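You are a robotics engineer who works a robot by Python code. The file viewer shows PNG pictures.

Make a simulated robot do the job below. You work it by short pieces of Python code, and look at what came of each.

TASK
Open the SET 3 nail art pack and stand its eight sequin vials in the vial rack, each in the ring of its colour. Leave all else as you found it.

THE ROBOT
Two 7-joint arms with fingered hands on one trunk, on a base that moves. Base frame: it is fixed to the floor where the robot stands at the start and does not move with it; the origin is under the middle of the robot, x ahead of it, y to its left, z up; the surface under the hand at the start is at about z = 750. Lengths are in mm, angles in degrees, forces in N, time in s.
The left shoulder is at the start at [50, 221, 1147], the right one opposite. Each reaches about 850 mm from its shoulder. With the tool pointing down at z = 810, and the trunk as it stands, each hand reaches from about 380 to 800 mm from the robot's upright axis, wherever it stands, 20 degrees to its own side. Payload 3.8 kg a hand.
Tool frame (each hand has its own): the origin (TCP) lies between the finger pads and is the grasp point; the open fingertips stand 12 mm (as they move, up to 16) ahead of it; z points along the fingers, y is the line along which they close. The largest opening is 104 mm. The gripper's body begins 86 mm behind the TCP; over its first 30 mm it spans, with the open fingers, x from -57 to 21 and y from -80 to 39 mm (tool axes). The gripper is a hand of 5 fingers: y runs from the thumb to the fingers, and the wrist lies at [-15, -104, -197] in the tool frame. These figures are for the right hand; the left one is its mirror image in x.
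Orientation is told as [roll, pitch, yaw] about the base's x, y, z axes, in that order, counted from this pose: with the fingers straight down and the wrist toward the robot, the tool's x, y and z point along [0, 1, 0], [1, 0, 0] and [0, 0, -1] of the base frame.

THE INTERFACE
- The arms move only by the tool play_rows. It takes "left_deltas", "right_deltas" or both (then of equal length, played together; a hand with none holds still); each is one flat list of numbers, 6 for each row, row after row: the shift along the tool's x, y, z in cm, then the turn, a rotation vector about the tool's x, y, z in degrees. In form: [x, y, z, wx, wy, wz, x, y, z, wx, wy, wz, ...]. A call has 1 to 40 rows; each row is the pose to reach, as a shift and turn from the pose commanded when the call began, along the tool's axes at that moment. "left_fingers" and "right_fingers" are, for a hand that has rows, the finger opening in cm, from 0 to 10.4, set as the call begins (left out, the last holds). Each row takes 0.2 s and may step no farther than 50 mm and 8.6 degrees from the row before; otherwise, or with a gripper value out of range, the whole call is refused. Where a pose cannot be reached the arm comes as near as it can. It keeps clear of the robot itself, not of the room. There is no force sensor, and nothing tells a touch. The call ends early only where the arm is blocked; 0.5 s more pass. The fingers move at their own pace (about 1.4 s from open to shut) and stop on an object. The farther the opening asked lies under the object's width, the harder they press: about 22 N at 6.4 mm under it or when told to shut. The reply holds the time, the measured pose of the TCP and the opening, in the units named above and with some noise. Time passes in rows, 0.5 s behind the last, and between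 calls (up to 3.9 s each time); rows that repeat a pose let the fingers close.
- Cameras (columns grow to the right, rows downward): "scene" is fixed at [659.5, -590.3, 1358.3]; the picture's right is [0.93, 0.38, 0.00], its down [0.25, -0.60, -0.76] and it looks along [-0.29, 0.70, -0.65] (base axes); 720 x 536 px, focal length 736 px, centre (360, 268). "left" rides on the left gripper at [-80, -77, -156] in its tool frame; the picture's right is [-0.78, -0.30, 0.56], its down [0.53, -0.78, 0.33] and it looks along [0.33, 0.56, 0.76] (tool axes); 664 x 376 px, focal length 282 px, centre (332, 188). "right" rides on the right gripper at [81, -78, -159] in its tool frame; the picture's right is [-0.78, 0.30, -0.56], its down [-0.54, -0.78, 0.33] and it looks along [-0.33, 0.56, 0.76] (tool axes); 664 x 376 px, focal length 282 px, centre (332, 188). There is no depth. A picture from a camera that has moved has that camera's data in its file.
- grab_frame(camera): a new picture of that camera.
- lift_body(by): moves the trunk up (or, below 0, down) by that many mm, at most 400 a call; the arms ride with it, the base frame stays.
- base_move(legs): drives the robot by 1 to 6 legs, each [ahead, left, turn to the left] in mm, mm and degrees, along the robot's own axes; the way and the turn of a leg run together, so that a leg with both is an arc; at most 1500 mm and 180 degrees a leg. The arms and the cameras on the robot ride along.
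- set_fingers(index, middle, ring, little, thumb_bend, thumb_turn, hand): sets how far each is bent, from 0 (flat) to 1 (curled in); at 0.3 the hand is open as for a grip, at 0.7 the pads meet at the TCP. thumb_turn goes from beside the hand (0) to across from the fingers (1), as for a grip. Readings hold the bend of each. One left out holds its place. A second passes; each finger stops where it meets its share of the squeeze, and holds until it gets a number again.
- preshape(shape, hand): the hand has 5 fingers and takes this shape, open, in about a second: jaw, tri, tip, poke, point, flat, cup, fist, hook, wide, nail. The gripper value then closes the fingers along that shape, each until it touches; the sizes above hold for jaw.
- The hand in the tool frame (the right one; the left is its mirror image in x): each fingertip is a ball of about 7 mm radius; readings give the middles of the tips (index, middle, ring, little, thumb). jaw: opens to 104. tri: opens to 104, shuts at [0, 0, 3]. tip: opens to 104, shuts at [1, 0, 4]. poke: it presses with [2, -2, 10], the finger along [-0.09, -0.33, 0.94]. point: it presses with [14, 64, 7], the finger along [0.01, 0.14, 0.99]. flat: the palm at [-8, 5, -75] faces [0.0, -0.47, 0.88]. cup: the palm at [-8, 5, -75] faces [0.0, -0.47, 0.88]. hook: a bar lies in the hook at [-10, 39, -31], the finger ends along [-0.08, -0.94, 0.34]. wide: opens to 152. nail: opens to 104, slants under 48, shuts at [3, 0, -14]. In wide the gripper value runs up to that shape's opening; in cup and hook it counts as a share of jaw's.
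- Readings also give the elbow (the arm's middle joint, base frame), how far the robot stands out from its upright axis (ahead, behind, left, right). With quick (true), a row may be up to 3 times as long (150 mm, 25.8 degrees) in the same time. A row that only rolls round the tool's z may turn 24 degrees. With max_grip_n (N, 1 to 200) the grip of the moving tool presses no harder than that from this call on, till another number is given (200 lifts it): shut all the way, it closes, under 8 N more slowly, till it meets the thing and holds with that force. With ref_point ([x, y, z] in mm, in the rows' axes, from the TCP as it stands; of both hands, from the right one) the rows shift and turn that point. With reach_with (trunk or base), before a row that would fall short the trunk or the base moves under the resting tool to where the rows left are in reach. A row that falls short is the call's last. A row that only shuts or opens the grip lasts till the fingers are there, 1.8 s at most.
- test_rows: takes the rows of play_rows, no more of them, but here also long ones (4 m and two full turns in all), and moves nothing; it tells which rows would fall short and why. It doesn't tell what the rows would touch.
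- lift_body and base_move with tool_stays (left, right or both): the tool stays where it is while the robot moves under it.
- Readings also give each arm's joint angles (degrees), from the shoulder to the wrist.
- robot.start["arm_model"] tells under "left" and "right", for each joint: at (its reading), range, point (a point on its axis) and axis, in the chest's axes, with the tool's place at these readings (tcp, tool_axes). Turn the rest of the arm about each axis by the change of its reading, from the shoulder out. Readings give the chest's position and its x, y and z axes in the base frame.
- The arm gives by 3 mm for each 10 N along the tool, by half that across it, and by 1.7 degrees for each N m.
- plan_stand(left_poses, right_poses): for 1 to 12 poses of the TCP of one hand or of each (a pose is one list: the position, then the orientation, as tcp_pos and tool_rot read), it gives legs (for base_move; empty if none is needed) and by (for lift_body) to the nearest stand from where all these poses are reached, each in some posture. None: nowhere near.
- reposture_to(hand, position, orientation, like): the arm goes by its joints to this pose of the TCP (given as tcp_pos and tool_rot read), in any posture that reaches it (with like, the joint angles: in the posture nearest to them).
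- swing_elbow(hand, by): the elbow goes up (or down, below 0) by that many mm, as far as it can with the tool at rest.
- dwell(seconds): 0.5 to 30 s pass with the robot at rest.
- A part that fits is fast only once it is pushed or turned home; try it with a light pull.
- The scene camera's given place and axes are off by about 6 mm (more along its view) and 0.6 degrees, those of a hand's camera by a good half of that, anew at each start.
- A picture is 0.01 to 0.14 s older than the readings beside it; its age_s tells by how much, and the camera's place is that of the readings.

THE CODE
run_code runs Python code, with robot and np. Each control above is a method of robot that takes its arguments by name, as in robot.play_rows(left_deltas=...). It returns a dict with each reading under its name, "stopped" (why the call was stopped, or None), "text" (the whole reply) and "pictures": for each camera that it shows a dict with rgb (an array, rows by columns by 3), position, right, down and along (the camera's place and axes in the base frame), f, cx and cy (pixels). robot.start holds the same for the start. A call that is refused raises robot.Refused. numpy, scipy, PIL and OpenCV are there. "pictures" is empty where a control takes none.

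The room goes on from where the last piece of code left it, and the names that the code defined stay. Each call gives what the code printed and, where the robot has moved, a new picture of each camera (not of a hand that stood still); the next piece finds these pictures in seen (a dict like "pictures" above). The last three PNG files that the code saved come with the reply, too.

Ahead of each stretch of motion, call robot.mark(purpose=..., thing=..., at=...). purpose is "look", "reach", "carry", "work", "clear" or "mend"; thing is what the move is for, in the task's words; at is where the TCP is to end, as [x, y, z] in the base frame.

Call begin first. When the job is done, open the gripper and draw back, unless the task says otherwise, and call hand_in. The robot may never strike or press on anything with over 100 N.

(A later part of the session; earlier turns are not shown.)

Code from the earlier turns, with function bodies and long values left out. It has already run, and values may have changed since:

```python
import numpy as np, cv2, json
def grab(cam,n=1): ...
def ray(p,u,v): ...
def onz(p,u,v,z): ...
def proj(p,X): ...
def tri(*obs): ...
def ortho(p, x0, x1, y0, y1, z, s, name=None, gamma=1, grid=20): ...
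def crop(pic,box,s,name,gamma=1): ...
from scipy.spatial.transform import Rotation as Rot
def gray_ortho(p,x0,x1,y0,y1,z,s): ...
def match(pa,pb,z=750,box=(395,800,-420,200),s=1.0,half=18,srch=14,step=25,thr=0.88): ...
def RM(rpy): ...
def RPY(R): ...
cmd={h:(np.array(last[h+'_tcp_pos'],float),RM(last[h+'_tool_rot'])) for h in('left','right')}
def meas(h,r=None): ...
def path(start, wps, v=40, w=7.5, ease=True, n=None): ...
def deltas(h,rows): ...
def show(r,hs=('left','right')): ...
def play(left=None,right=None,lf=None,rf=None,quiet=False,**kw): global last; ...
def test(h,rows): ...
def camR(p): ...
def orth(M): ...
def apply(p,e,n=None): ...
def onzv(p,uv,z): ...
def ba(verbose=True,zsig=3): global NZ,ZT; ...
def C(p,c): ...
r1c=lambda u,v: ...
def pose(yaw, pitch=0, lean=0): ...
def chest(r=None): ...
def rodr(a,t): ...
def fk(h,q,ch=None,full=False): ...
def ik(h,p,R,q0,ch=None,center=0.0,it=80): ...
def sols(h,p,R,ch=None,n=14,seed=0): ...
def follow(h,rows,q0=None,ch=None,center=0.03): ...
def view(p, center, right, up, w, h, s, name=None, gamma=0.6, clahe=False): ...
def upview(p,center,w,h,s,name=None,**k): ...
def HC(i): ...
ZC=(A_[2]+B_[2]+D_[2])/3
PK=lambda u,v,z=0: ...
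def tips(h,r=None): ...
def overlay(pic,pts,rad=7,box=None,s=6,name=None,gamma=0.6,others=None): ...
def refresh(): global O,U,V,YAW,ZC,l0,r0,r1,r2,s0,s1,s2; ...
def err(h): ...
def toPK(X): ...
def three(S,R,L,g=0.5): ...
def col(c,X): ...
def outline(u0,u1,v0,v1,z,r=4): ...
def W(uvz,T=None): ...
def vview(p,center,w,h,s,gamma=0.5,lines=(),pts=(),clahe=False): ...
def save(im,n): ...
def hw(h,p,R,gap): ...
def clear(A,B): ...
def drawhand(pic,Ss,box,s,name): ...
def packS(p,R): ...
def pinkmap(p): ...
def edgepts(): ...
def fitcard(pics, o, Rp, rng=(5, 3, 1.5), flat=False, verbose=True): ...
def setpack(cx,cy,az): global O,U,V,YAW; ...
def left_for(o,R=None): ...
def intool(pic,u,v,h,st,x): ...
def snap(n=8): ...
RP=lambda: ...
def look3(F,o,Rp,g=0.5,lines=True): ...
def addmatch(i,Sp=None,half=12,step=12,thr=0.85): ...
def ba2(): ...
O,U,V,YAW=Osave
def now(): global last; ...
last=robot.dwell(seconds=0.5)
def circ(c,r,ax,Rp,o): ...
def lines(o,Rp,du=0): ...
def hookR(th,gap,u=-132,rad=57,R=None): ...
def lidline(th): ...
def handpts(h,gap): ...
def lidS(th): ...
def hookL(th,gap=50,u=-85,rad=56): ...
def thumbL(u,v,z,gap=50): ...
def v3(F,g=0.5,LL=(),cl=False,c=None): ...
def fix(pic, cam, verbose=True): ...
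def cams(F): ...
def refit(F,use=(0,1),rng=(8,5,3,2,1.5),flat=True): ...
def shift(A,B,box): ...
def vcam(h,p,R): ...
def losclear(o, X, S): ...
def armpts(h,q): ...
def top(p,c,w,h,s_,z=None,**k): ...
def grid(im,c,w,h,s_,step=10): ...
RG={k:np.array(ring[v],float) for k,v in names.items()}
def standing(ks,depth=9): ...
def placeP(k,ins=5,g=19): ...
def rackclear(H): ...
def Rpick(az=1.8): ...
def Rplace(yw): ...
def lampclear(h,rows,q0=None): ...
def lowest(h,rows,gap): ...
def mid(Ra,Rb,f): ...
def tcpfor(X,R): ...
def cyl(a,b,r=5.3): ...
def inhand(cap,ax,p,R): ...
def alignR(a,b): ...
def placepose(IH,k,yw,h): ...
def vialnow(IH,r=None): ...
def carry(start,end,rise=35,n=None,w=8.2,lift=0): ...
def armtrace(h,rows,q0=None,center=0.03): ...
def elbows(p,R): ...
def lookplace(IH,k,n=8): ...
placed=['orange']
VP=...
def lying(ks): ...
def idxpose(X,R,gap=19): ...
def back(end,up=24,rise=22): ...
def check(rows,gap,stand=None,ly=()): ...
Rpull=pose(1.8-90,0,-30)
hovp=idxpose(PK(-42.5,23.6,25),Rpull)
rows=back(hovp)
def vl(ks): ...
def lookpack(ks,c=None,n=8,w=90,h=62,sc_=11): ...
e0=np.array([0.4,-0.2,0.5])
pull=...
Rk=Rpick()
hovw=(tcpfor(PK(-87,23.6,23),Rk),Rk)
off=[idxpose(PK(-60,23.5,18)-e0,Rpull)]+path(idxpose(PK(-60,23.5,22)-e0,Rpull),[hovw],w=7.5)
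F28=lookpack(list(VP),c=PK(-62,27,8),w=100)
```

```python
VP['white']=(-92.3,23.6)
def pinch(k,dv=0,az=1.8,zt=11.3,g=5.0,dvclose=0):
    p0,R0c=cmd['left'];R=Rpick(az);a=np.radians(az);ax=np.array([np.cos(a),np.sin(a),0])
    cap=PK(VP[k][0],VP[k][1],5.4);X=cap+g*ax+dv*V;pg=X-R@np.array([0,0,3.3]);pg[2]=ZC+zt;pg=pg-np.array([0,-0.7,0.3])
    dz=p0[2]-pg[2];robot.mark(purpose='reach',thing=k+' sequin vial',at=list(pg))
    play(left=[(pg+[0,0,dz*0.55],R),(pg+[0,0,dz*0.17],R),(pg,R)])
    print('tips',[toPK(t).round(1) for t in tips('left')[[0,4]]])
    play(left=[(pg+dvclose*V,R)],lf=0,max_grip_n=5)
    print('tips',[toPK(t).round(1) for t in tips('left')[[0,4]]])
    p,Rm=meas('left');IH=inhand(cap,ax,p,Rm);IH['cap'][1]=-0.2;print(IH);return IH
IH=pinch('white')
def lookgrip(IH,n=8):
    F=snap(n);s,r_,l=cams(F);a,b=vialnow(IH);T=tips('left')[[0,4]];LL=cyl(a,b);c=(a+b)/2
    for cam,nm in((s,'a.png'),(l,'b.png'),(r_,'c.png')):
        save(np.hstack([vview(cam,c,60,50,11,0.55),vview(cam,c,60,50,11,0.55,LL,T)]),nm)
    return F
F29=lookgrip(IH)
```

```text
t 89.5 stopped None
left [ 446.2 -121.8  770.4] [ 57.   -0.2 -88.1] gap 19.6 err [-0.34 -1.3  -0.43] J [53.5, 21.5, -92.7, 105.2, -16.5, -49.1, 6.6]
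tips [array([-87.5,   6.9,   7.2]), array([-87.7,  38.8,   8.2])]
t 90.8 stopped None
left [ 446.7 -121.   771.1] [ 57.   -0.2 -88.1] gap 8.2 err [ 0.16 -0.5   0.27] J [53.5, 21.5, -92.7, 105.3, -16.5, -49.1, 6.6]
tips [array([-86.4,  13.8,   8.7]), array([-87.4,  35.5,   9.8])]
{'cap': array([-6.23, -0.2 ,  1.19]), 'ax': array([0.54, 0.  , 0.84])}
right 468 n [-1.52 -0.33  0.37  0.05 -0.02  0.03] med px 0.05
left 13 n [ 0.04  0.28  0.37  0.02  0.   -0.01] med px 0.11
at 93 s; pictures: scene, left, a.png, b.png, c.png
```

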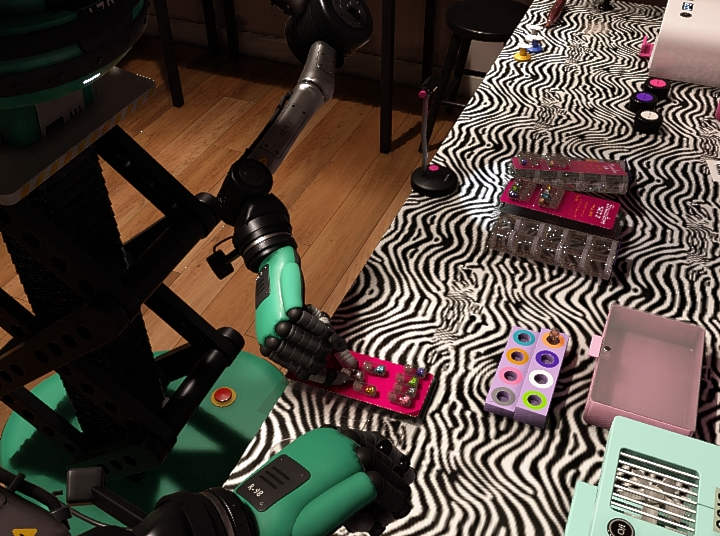

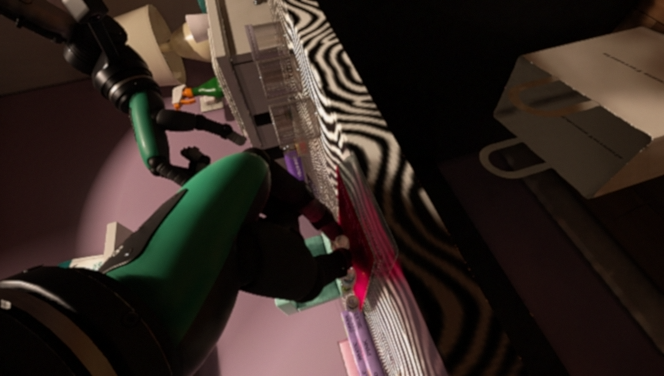

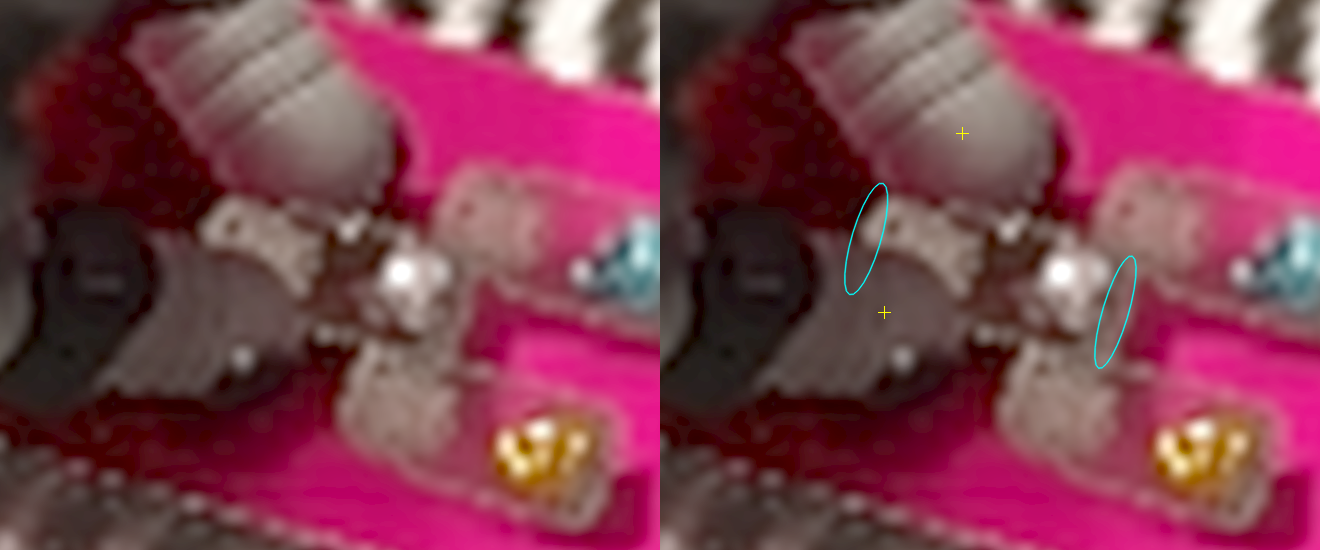

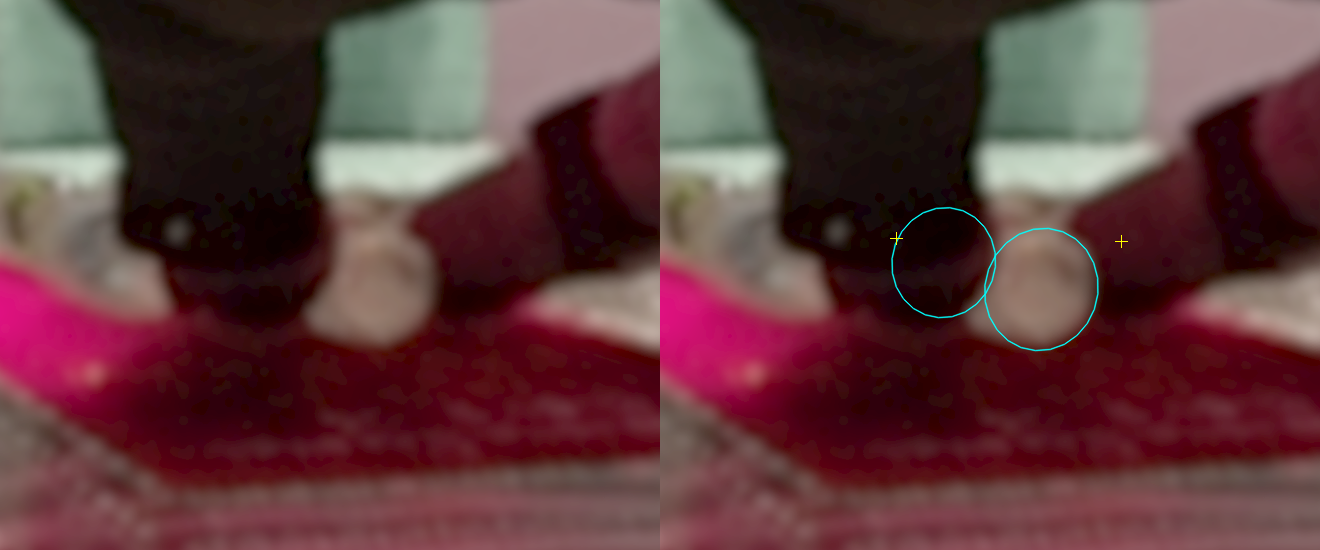

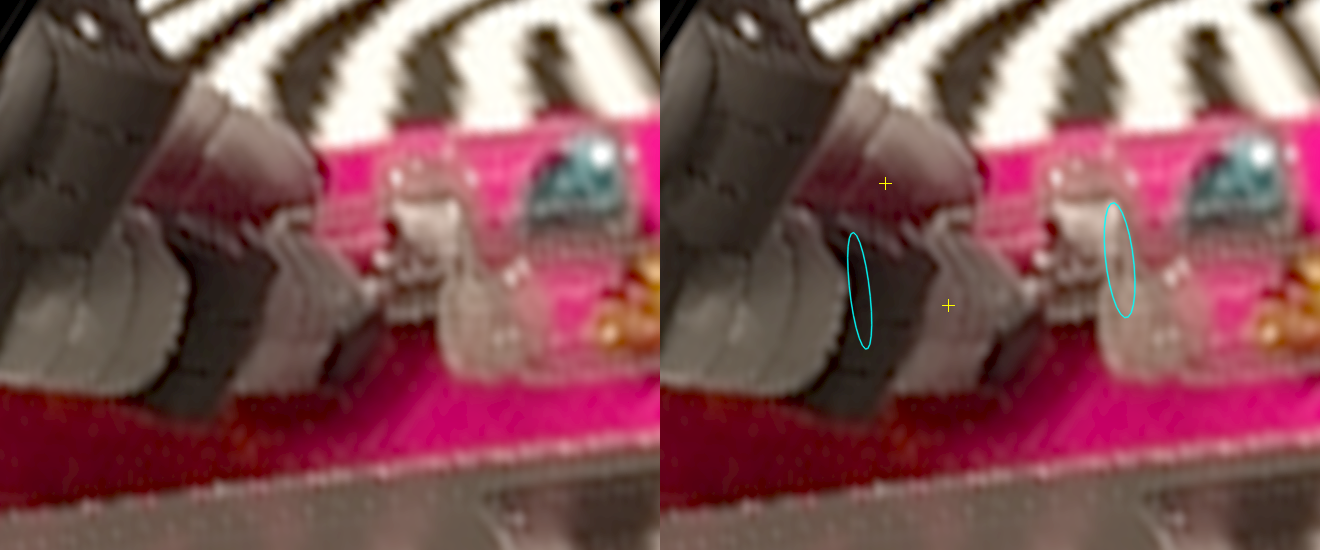

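```python
def turnax(IH,deg,up=0):
    p,Rm=meas('left');ax=Rm@IH['ax'];ax=Rot.from_euler('z',deg,degrees=True).apply(ax);ax[2]+=np.radians(up);ax/=np.linalg.norm(ax)
    g=IH['cap']+5*IH['ax'];a=Rm.T@ax;return dict(cap=g-5*a,ax=a)
def vialpts(IH,p,R): return np.array([np.r_[p+R@(IH['cap']+t*IH['ax']),5.5] for t in(4,9,14,19,21)])
def plancarry(IH,k,yw,rise=26,h=7,left=()):
    p0,Ra=cmd['left'];tg=placepose(IH,k,yw,h)
    rows=[(p0+[0,0,3],Ra),(p0+[0,0,10],Ra)]+carry((p0+[0,0,18],Ra),tg,rise=rise)
    check(rows,8,ly=left)
    print('vial-standing',[round(clear(vialpts(IH,p,R),standing(placed,6))) for p,R in rows])
    print('vial-rack',[round(rackclear(vialpts(IH,p,R))) for p,R in rows])
    if left: print('vial-lying',[round(clear(vialpts(IH,p,R),lying(left))) for p,R in rows])
    return rows
IH=turnax(IH,3.5);del VP['white']
rows=plancarry(IH,'white',25,left=list(VP))
```

```text
n 21 lamp 107 standing [211, 211, 209, 205, 197, 187, 175, 162, 147, 131, 113, 97, 82, 69, 57, 47, 39, 31, 25, 20, 15]
low [15, 22, 37, 41, 44, 47, 50, 52, 54, 55, 57, 57, 57, 57, 57, 56, 55, 53, 51, 48, 42]
lying [7, 10, 20, 22, 24, 26, 29, 33, 33, 34, 39, 48, 58, 67, 76, 84, 91, 95, 96, 95, 93]
every row is in reach
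vial-standing [204, 204, 202, 196, 188, 177, 165, 151, 136, 120, 105, 91, 78, 67, 58, 52, 49, 47, 48, 49, 49]
vial-rack [13, 20, 35, 39, 42, 45, 47, 48, 50, 50, 49, 40, 35, 32, 25, 21, 19, 17, 14, 10, 5]
vial-lying [2, 5, 16, 19, 21, 23, 26, 28, 29, 34, 44, 56, 69, 81, 93, 102, 110, 114, 114, 113, 112]
at 97 s; pictures: scene
```

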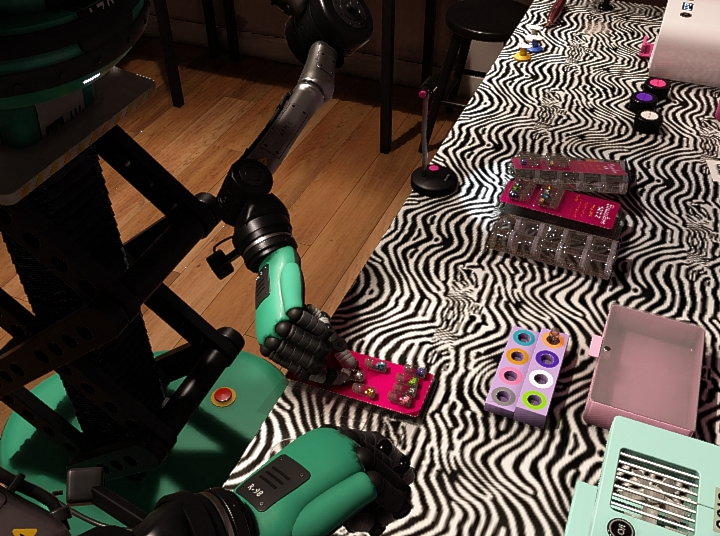

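```python
F30=snap(4)
c=PK(-50,28,5.4)
save(np.hstack([grid(top(cams(F)[0],c,80,105,6,gamma=0.6),c,80,105,6) for F in(F28,F29,F30)]),'a.png')
```

```text
right 470 n [-1.53 -0.35  0.33  0.05 -0.02  0.03] med px 0.05
left 13 n [ 0.02  0.28  0.38  0.02  0.   -0.01] med px 0.11
at 101 s; pictures: a.png
```

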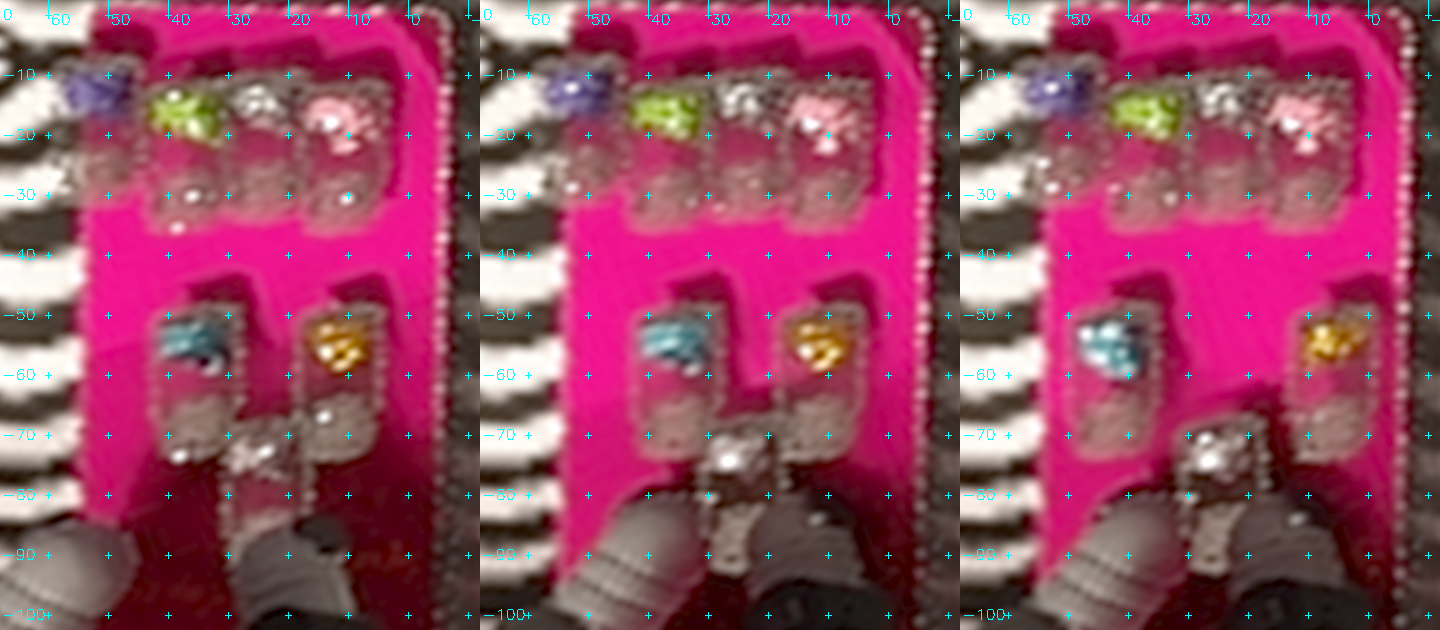

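```python
Sa=grab('scene',3)
robot.mark(purpose='carry',thing='white sequin vial',at=list(rows[-1][0]))
play(left=rows)
F31=lookplace(IH,'white')
c=PK(-50,28,5.4)
save(np.hstack([grid(top(p,c,80,105,6,gamma=0.6),c,80,105,6) for p in(cams(F30)[0],C(Sa,'scene'),cams(F31)[0])]),'c.png')
```

```text
t 107.2 stopped None
left [641.4 -55.1 803. ] [-33.2  -3.5  25.1] gap 8.3 err [ 0.19 -0.2   0.95] J [44.1, 4.0, -45.5, 76.6, -3.1, -58.6, 85.3]
right 462 n [-1.56 -0.29  0.3   0.04 -0.02  0.03] med px 0.05
left 131 n [-0.82  0.84  0.73 -0.06  0.    0.03] med px 0.14
cap [643.85 -60.43 805.41] bottom [643.92 -60.49 781.11] rel ring [ 0.27 -0.24  7.97] elbow [240.2, 220.8, 921.4]
at 107 s; pictures: scene, left, a.png, b.png, c.png
```

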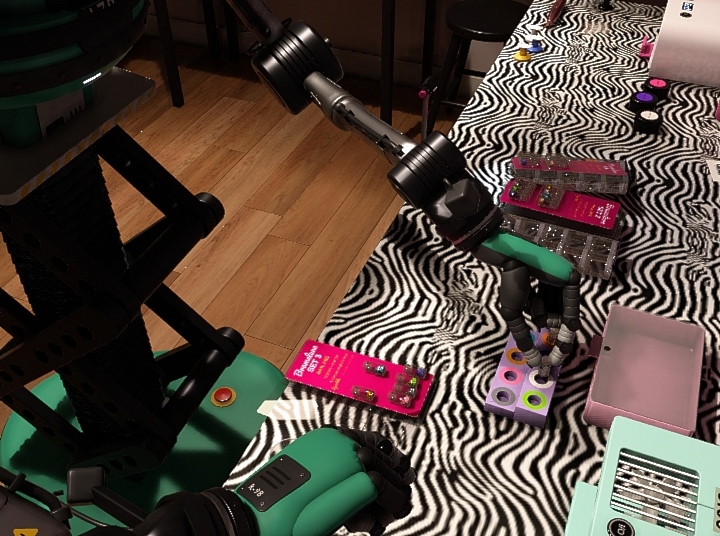

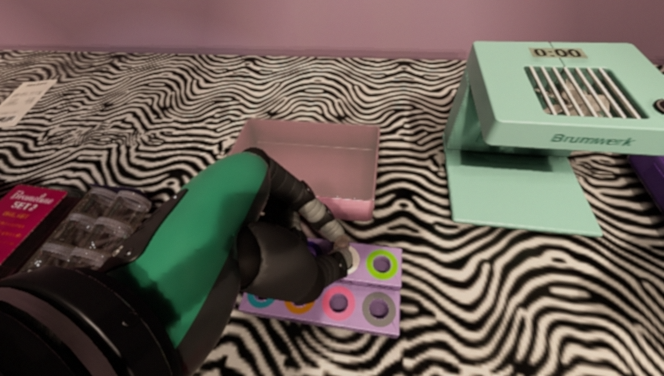

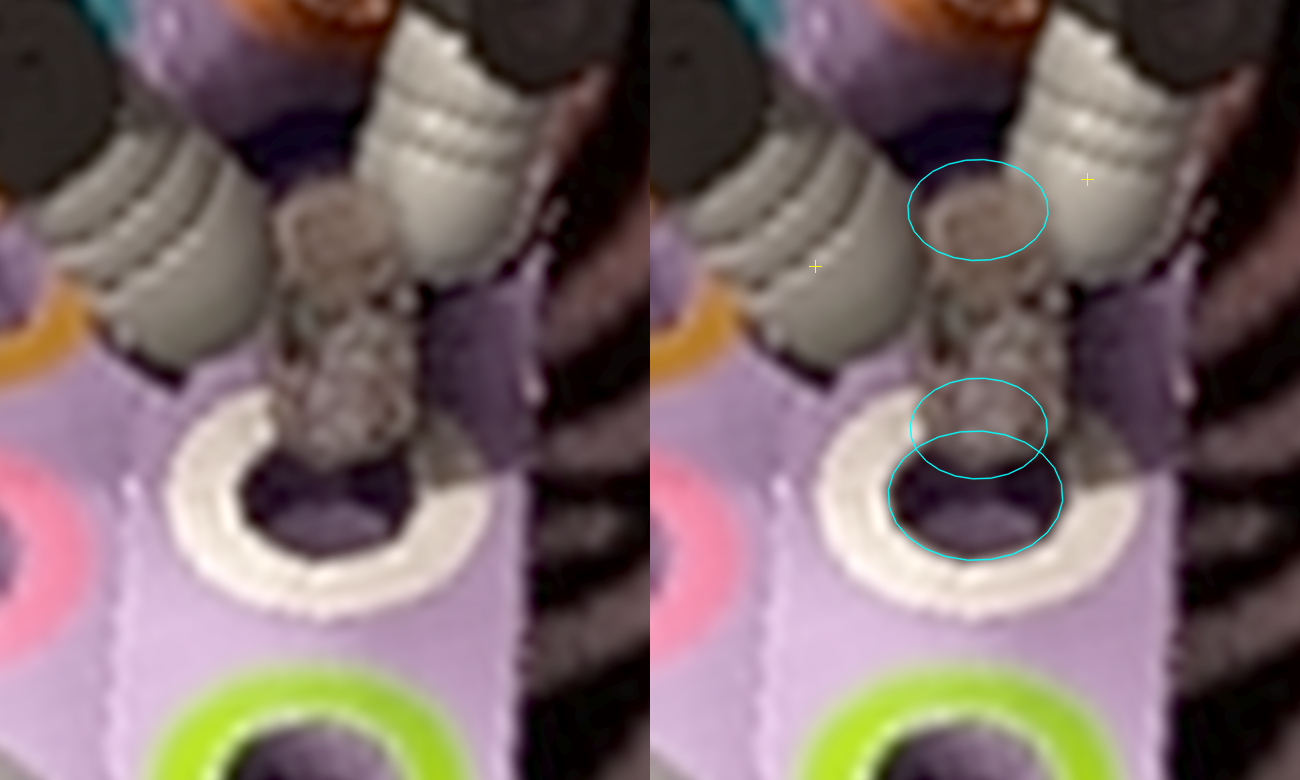

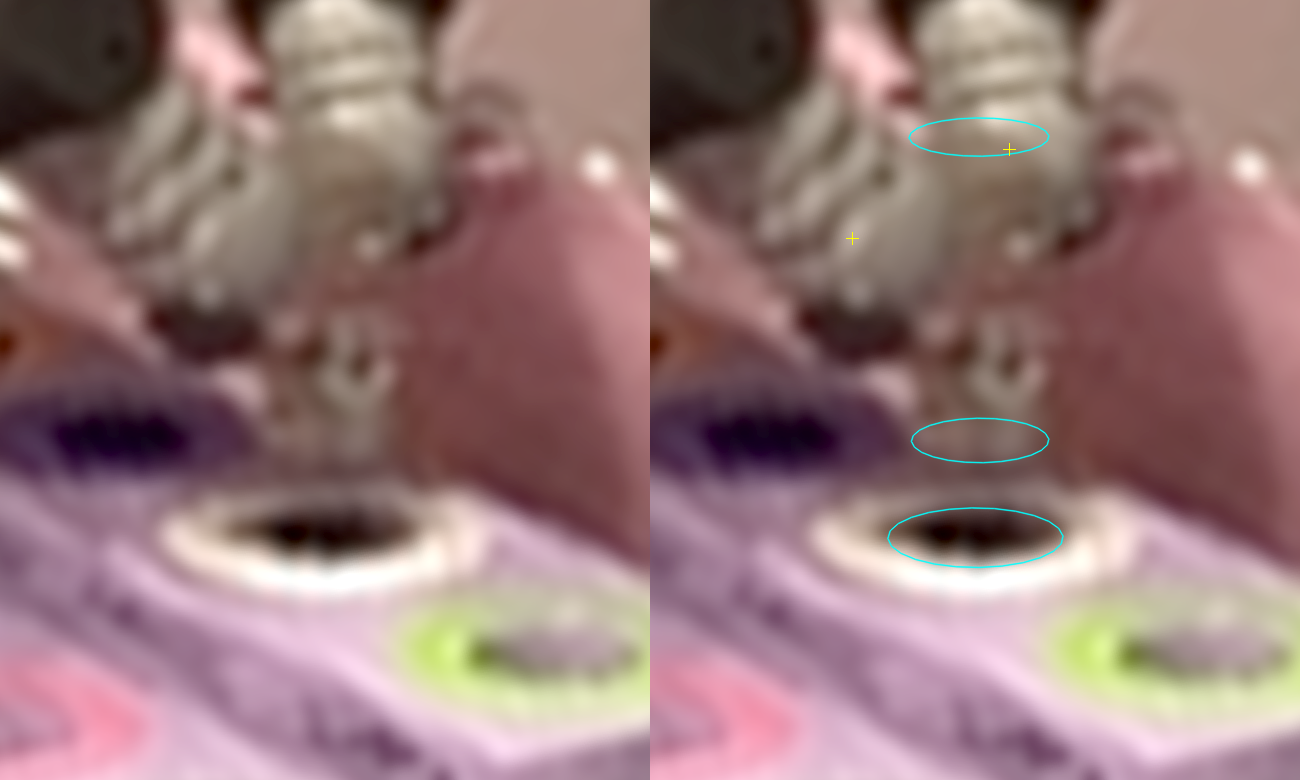

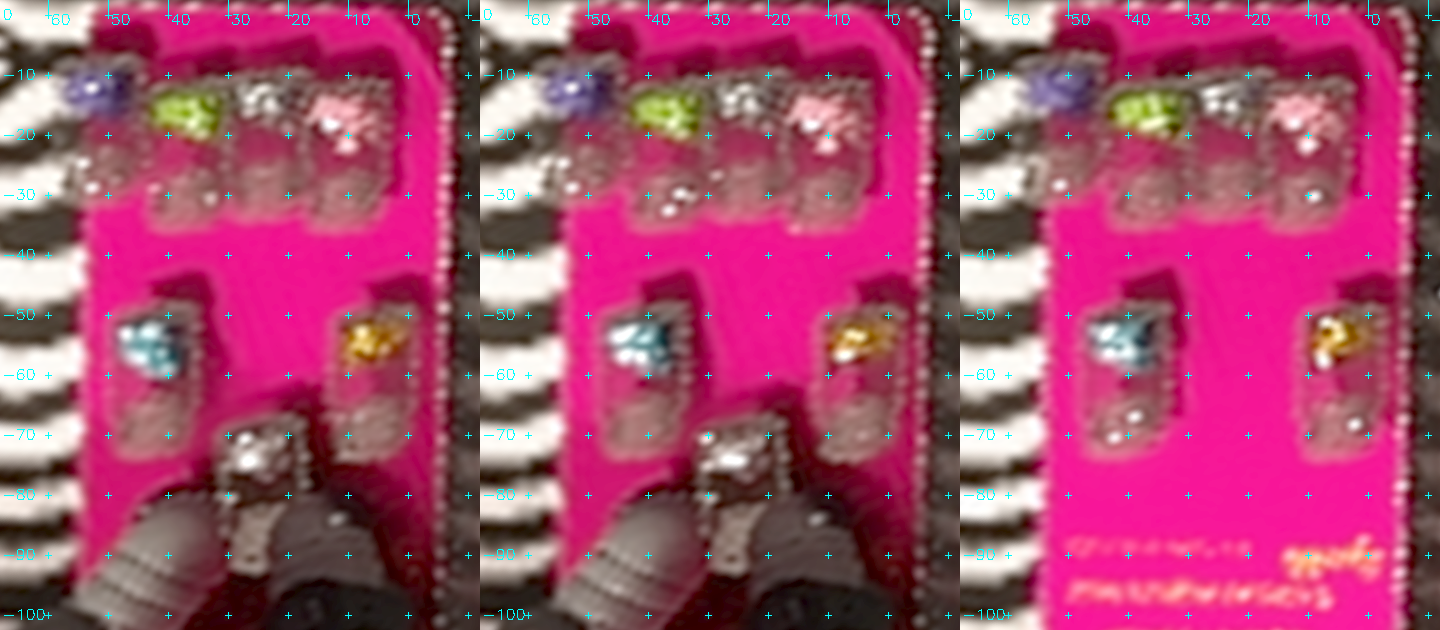

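```python
def insert(IH,k,d,depth=5.5):
    p0,R0c=cmd['left'];d=np.r_[d,0];h=vialnow(IH)[1][2]-RG[k][2];h=0.5*(h+7);D=h+depth
    robot.mark(purpose='carry',thing=k+' sequin vial',at=list(p0+d+[0,0,-D]))
    play(left=[(p0+d+[0,0,-z*D],R0c) for z in(0.22,0.52,0.82,1)])
insert(IH,'white',(-1.2,-1.0))
F32=lookplace(IH,'white')
c=PK(-50,28,5.4)
save(np.hstack([grid(top(p,c,80,105,6,gamma=0.6),c,80,105,6) for p in(cams(F31)[0],cams(F32)[0])]),'c.png')
```

```text
t 108.3 stopped None
left [639.3 -56.1 790.2] [-33.2  -3.5  25. ] gap 8.3 err [-0.71 -0.2   1.14] J [43.3, 3.6, -45.7, 75.0, -4.1, -56.7, 85.9]
right 461 n [-1.47 -0.34  0.25  0.05 -0.02  0.04] med px 0.06
left 145 n [-0.62 -0.51  0.19 -0.04 -0.01 -0.07] med px 0.12
cap [641.74 -61.44 792.61] bottom [641.81 -61.49 768.31] rel ring [-1.84 -1.25 -4.83] elbow [236.4, 219.4, 920.2]
at 108 s; pictures: scene, left, a.png, b.png, c.png
```

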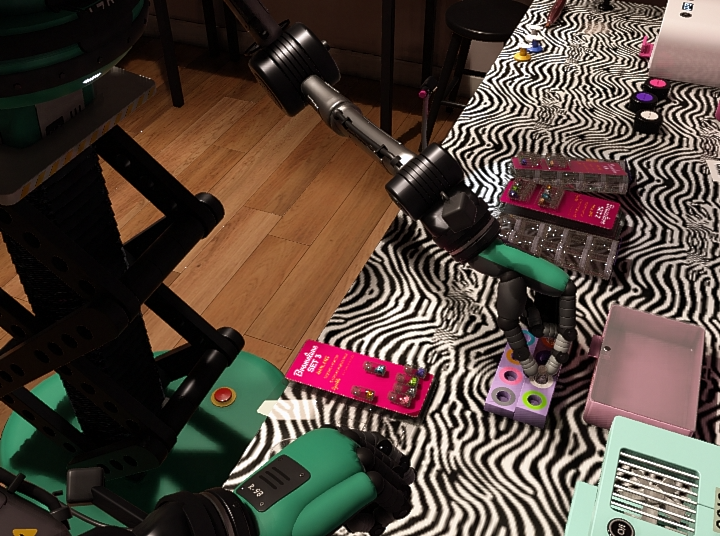

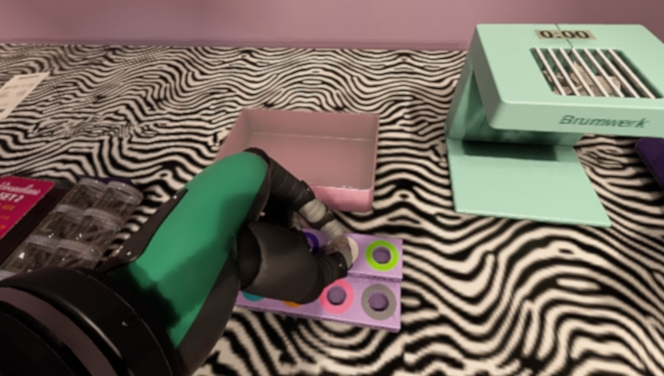

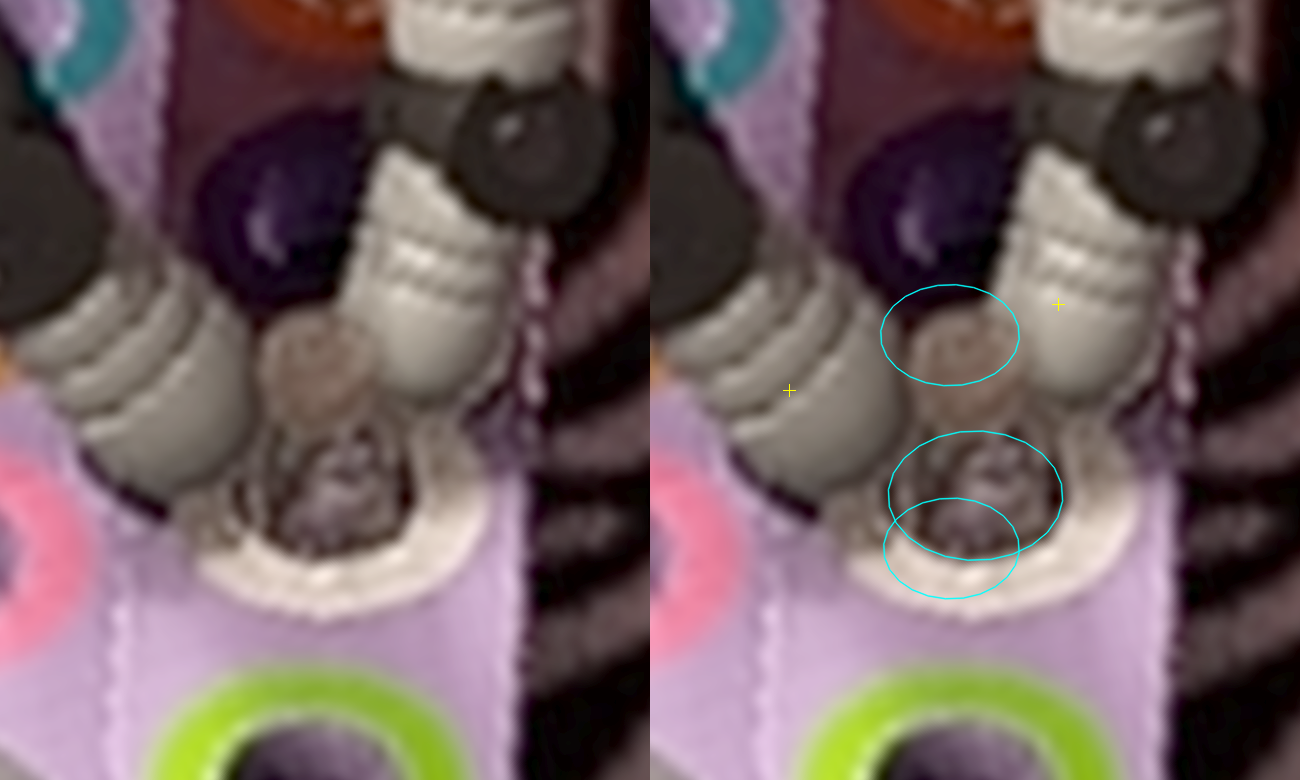

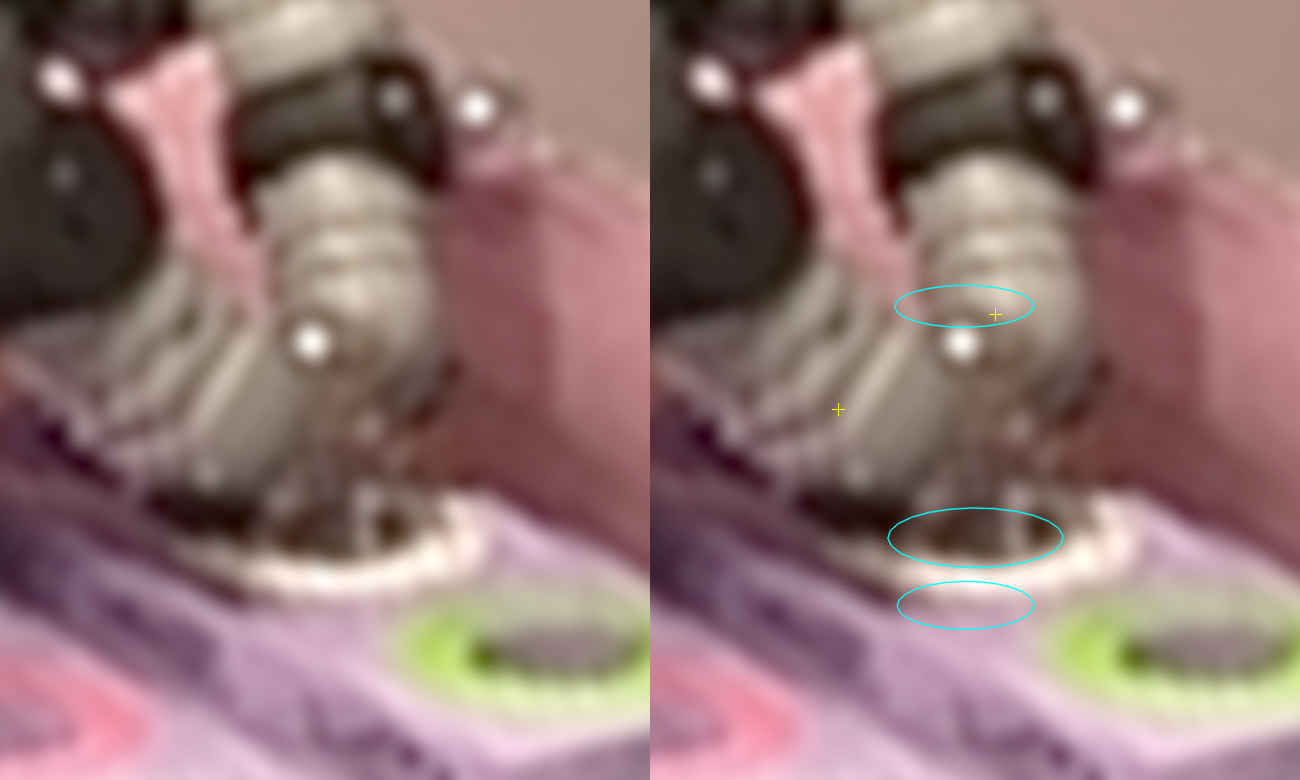

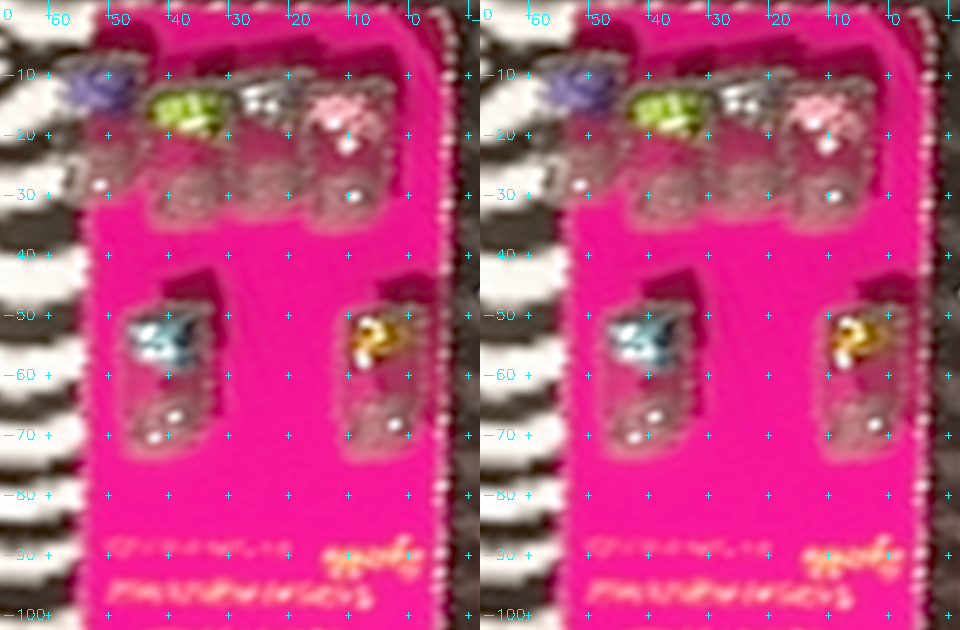

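```python
placed.append('white')
VP['teal']=(-73.2,40.3);VP['gold']=(-73.3,4.4);VP['silver']=(-33.7,23.5);VP['purple']=(-31,51.6)
s=cams(F32)[0];c=PK(-42,30,5.4)
def topov(s,ks,c,w=80,h=85,sc_=9):
    im=top(s,c,w,h,sc_,gamma=0.6);im2=grid(im,c,w,h,sc_)
    uc,vc,_=toPK(c)
    for L in vl(ks):
        o=s['position'];X=o+(L-o)*((c[2]-o[2])/(L[:,2]-o[2]))[:,None];q=np.array([toPK(x) for x in X])
        cv2.polylines(im2,[(np.c_[(w/2-(q[:,1]-vc))*sc_,(h/2-(q[:,0]-uc))*sc_]*16).astype(np.int32)],True,(0,255,255),1,cv2.LINE_AA,4)
    return np.hstack([im,im2])
save(topov(s,list(VP),c),'a.png')
r_=cams(F32)[1];save(np.vstack([vview(r_,PK(-45,20,5),110,55,11,0.6),vview(r_,PK(-45,20,5),110,55,11,0.6,vl(list(VP))+lidline(167))]),'b.png')
def hoverpick(k,az=1.8,dv=0,z=23):
    R=Rpick(az);return tcpfor(PK(VP[k][0]+5,VP[k][1]+dv,z),R),R
rows=back(hoverpick('gold'));check(rows,19,ly=list(VP))
def lidclear(H,th=167):
    t=np.radians(180-th);q=np.array([toPK(x) for x in H[:,:3]]);m=(q[:,1]<3)&(q[:,1]>-66)&(q[:,0]>-155)
    return ((q[:,2]*np.cos(t)+q[:,1]*np.sin(t)-0.6-H[:,3])[m]).min()
p,R=hoverpick('gold',z=9.3)
for gp in(19,15,10): print(gp,lidclear(hw('left',p,R,gp)))
for pit in(4,8,12):
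    R=Rot.from_rotvec(-np.radians(pit)*U).as_matrix()@Rpick();p=tcpfor(PK(-68.3,4.4,5.4)+Rot.from_rotvec(-np.radians(pit)*U).apply([0,0,4.3]),R);H=hw('left',p,R,16);print(pit,lidclear(H),[toPK(H[i,:3]).round(1) for i in(0,9)])
```

```text
n 21 lamp 106 standing [3, 8, 17, 18, 20, 24, 32, 44, 58, 73, 90, 107, 123, 139, 153, 162, 169, 173, 173, 172, 172]
low [34, 44, 56, 57, 57, 57, 57, 57, 56, 55, 54, 53, 52, 50, 48, 45, 43, 40, 37, 33, 26]
lying [84, 88, 93, 89, 82, 74, 66, 57, 48, 39, 34, 32, 31, 30, 28, 26, 25, 24, 21, 17, 12]
every row is in reach
19 -2.213644770763663
15 -1.7637426620759324
10 -1.2013650262162727
4 -0.36469497594562483 [array([-67.8, -10.9,  10.5]), array([-68.9,  20.3,   9. ])]
8 0.7498506924507726 [array([-67.8, -10.5,  11.5]), array([-68.9,  20.5,   7.9])]
12 1.8517368873930486 [array([-67.8, -10. ,  12.5]), array([-68.9,  20.6,   6.7])]
at 108 s; pictures: scene, a.png, b.png
```

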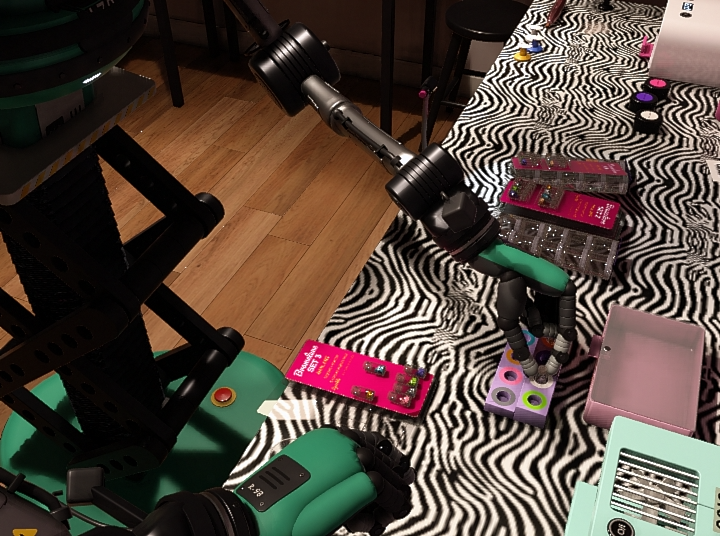

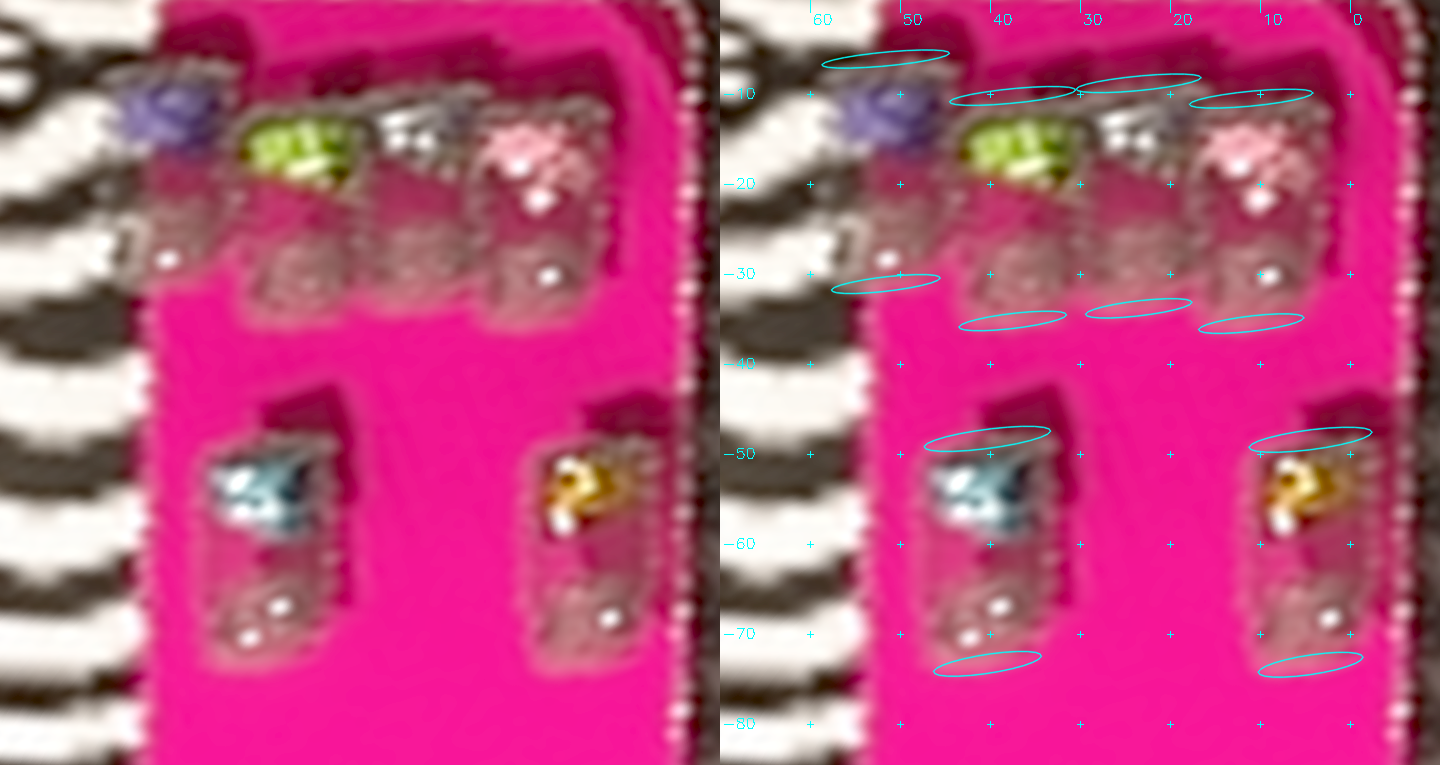

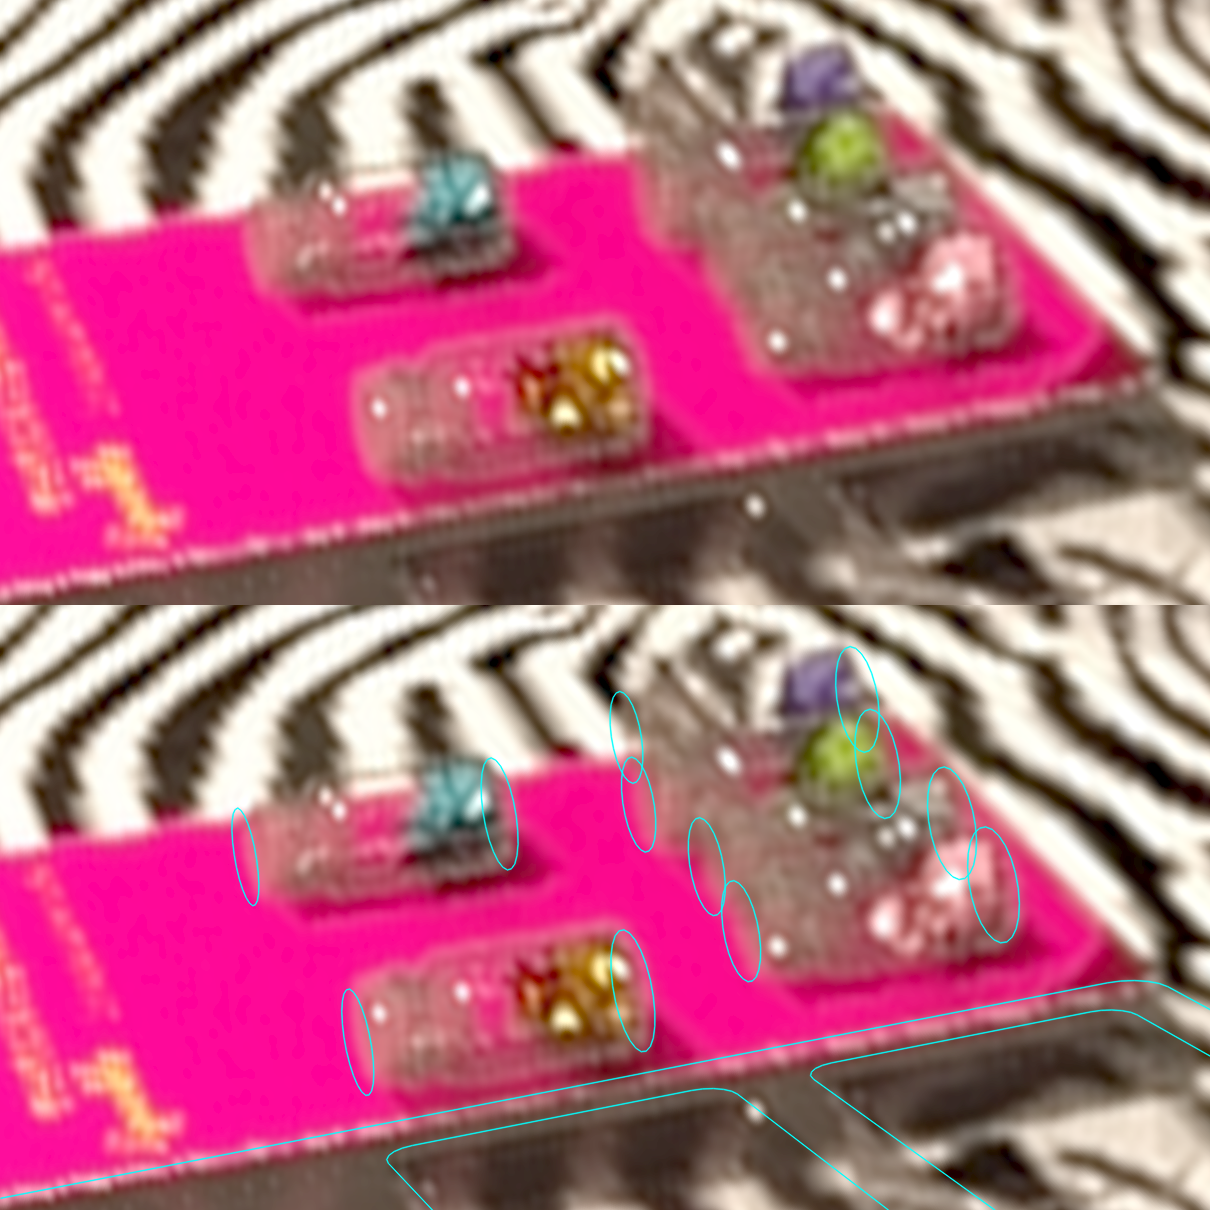

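```python
VP['gold']=(-73.0,4.6);VP['teal']=(-72.9,41.0)
def pinchpose(k,az=1.8,zt=11.4,g=5.0,pit=0,dv=0):
    R=Rpick(az);a=np.radians(az);ax=np.array([np.cos(a),np.sin(a),0])
    cap=PK(VP[k][0],VP[k][1],5.4);X=cap+g*ax+dv*V;pg=X-R@np.array([0,0,3.3]);pg[2]=ZC+zt
    Q=Rot.from_rotvec(-np.radians(pit)*ax).as_matrix();pg=cap+Q@(pg-cap);R=Q@R
    return pg-np.array([0,-0.7,0.1]),R,cap,ax
def toPinch(k,**kw):
    pg,R,cap,ax=pinchpose(k,**kw)
    return back((pg+[0,0,14],R))+[(pg+[0,0,z],R) for z in(7,2.2,0)],cap,ax
def release(k,gap=19):
    robot.mark(purpose='clear',thing=k+' sequin vial',at=list(cmd['left'][0]+[0,0,24]))
    play(left=[cmd['left']],lf=gap);assert last['left_finger_gap']>gap-5
def close(cap,ax,shiftv=0):
    print('tips',[toPK(t).round(1) for t in tips('left')[[0,4]]])
    play(left=[(cmd['left'][0]+shiftv*V,cmd['left'][1])],lf=0,max_grip_n=5)
    print('tips',[toPK(t).round(1) for t in tips('left')[[0,4]]])
    p,Rm=meas('left');IH=inhand(cap,ax,p,Rm);IH['cap'][1]=-0.2;print(IH);return IH
rows,cap,ax=toPinch('gold',az=1.5,pit=4,zt=11.6);check(rows,17,ly=[k for k in VP if k!='gold']);print(lidclear(hw('left',*rows[-1],17)))
release('white',17)
robot.mark(purpose='reach',thing='gold sequin vial',at=list(rows[-1][0]))
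play(left=rows)
F33=snap(6);s,r_,l=cams(F33);T=tips('left')[[0,4]];print([toPK(t).round(1) for t in T]);c=cap+8*ax
for cam,nm in((s,'a.png'),(l,'b.png')):
    save(np.hstack([vview(cam,c,60,50,11,0.55),vview(cam,c,60,50,11,0.55,vl(['gold']),T)]),nm)
save(np.hstack([vview(s,np.array([628,-45,772.]),85,105,8,0.8),vview(r_,np.array([628,-45,772.]),110,105,8,0.8)]),'c.png')
```

```text
n 23 lamp 106 standing [2, 7, 17, 18, 21, 26, 36, 49, 64, 81, 98, 116, 132, 148, 160, 167, 172, 173, 172, 172, 172, 172, 172]
low [34, 44, 56, 57, 57, 58, 58, 57, 56, 56, 54, 53, 51, 49, 46, 44, 41, 37, 33, 26, 19, 14, 12]
lying [84, 89, 93, 89, 82, 73, 64, 55, 45, 37, 33, 31, 30, 29, 27, 26, 24, 22, 18, 13, 9, 7, 6]
every row is in reach
-0.027408770537563854
t 109.8 stopped None
left [639.4 -55.9 790.3] [-33.2  -3.5  25. ] gap 16.1 err [-0.61  0.    1.24] J [43.3, 3.6, -45.7, 75.0, -4.1, -56.7, 85.9]
t 114.8 stopped None
left [ 466.2 -138.8  773.4] [ 57.1  -4.3 -88.4] gap 16.4 err [-0.22 -0.33  2.09] J [60.4, 18.6, -98.3, 100.1, -18.9, -45.8, 18.6]
right 428 n [-1.46 -0.3   0.26  0.06 -0.03  0.04] med px 0.05
left 11 n [ 0.02 -0.34 -0.54  0.02  0.04  0.05] med px 0.12
[array([-68.2, -10.9,  12.2]), array([-68.4,  21.3,  11. ])]
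at 115 s; pictures: scene, left, a.png, b.png, c.png
```

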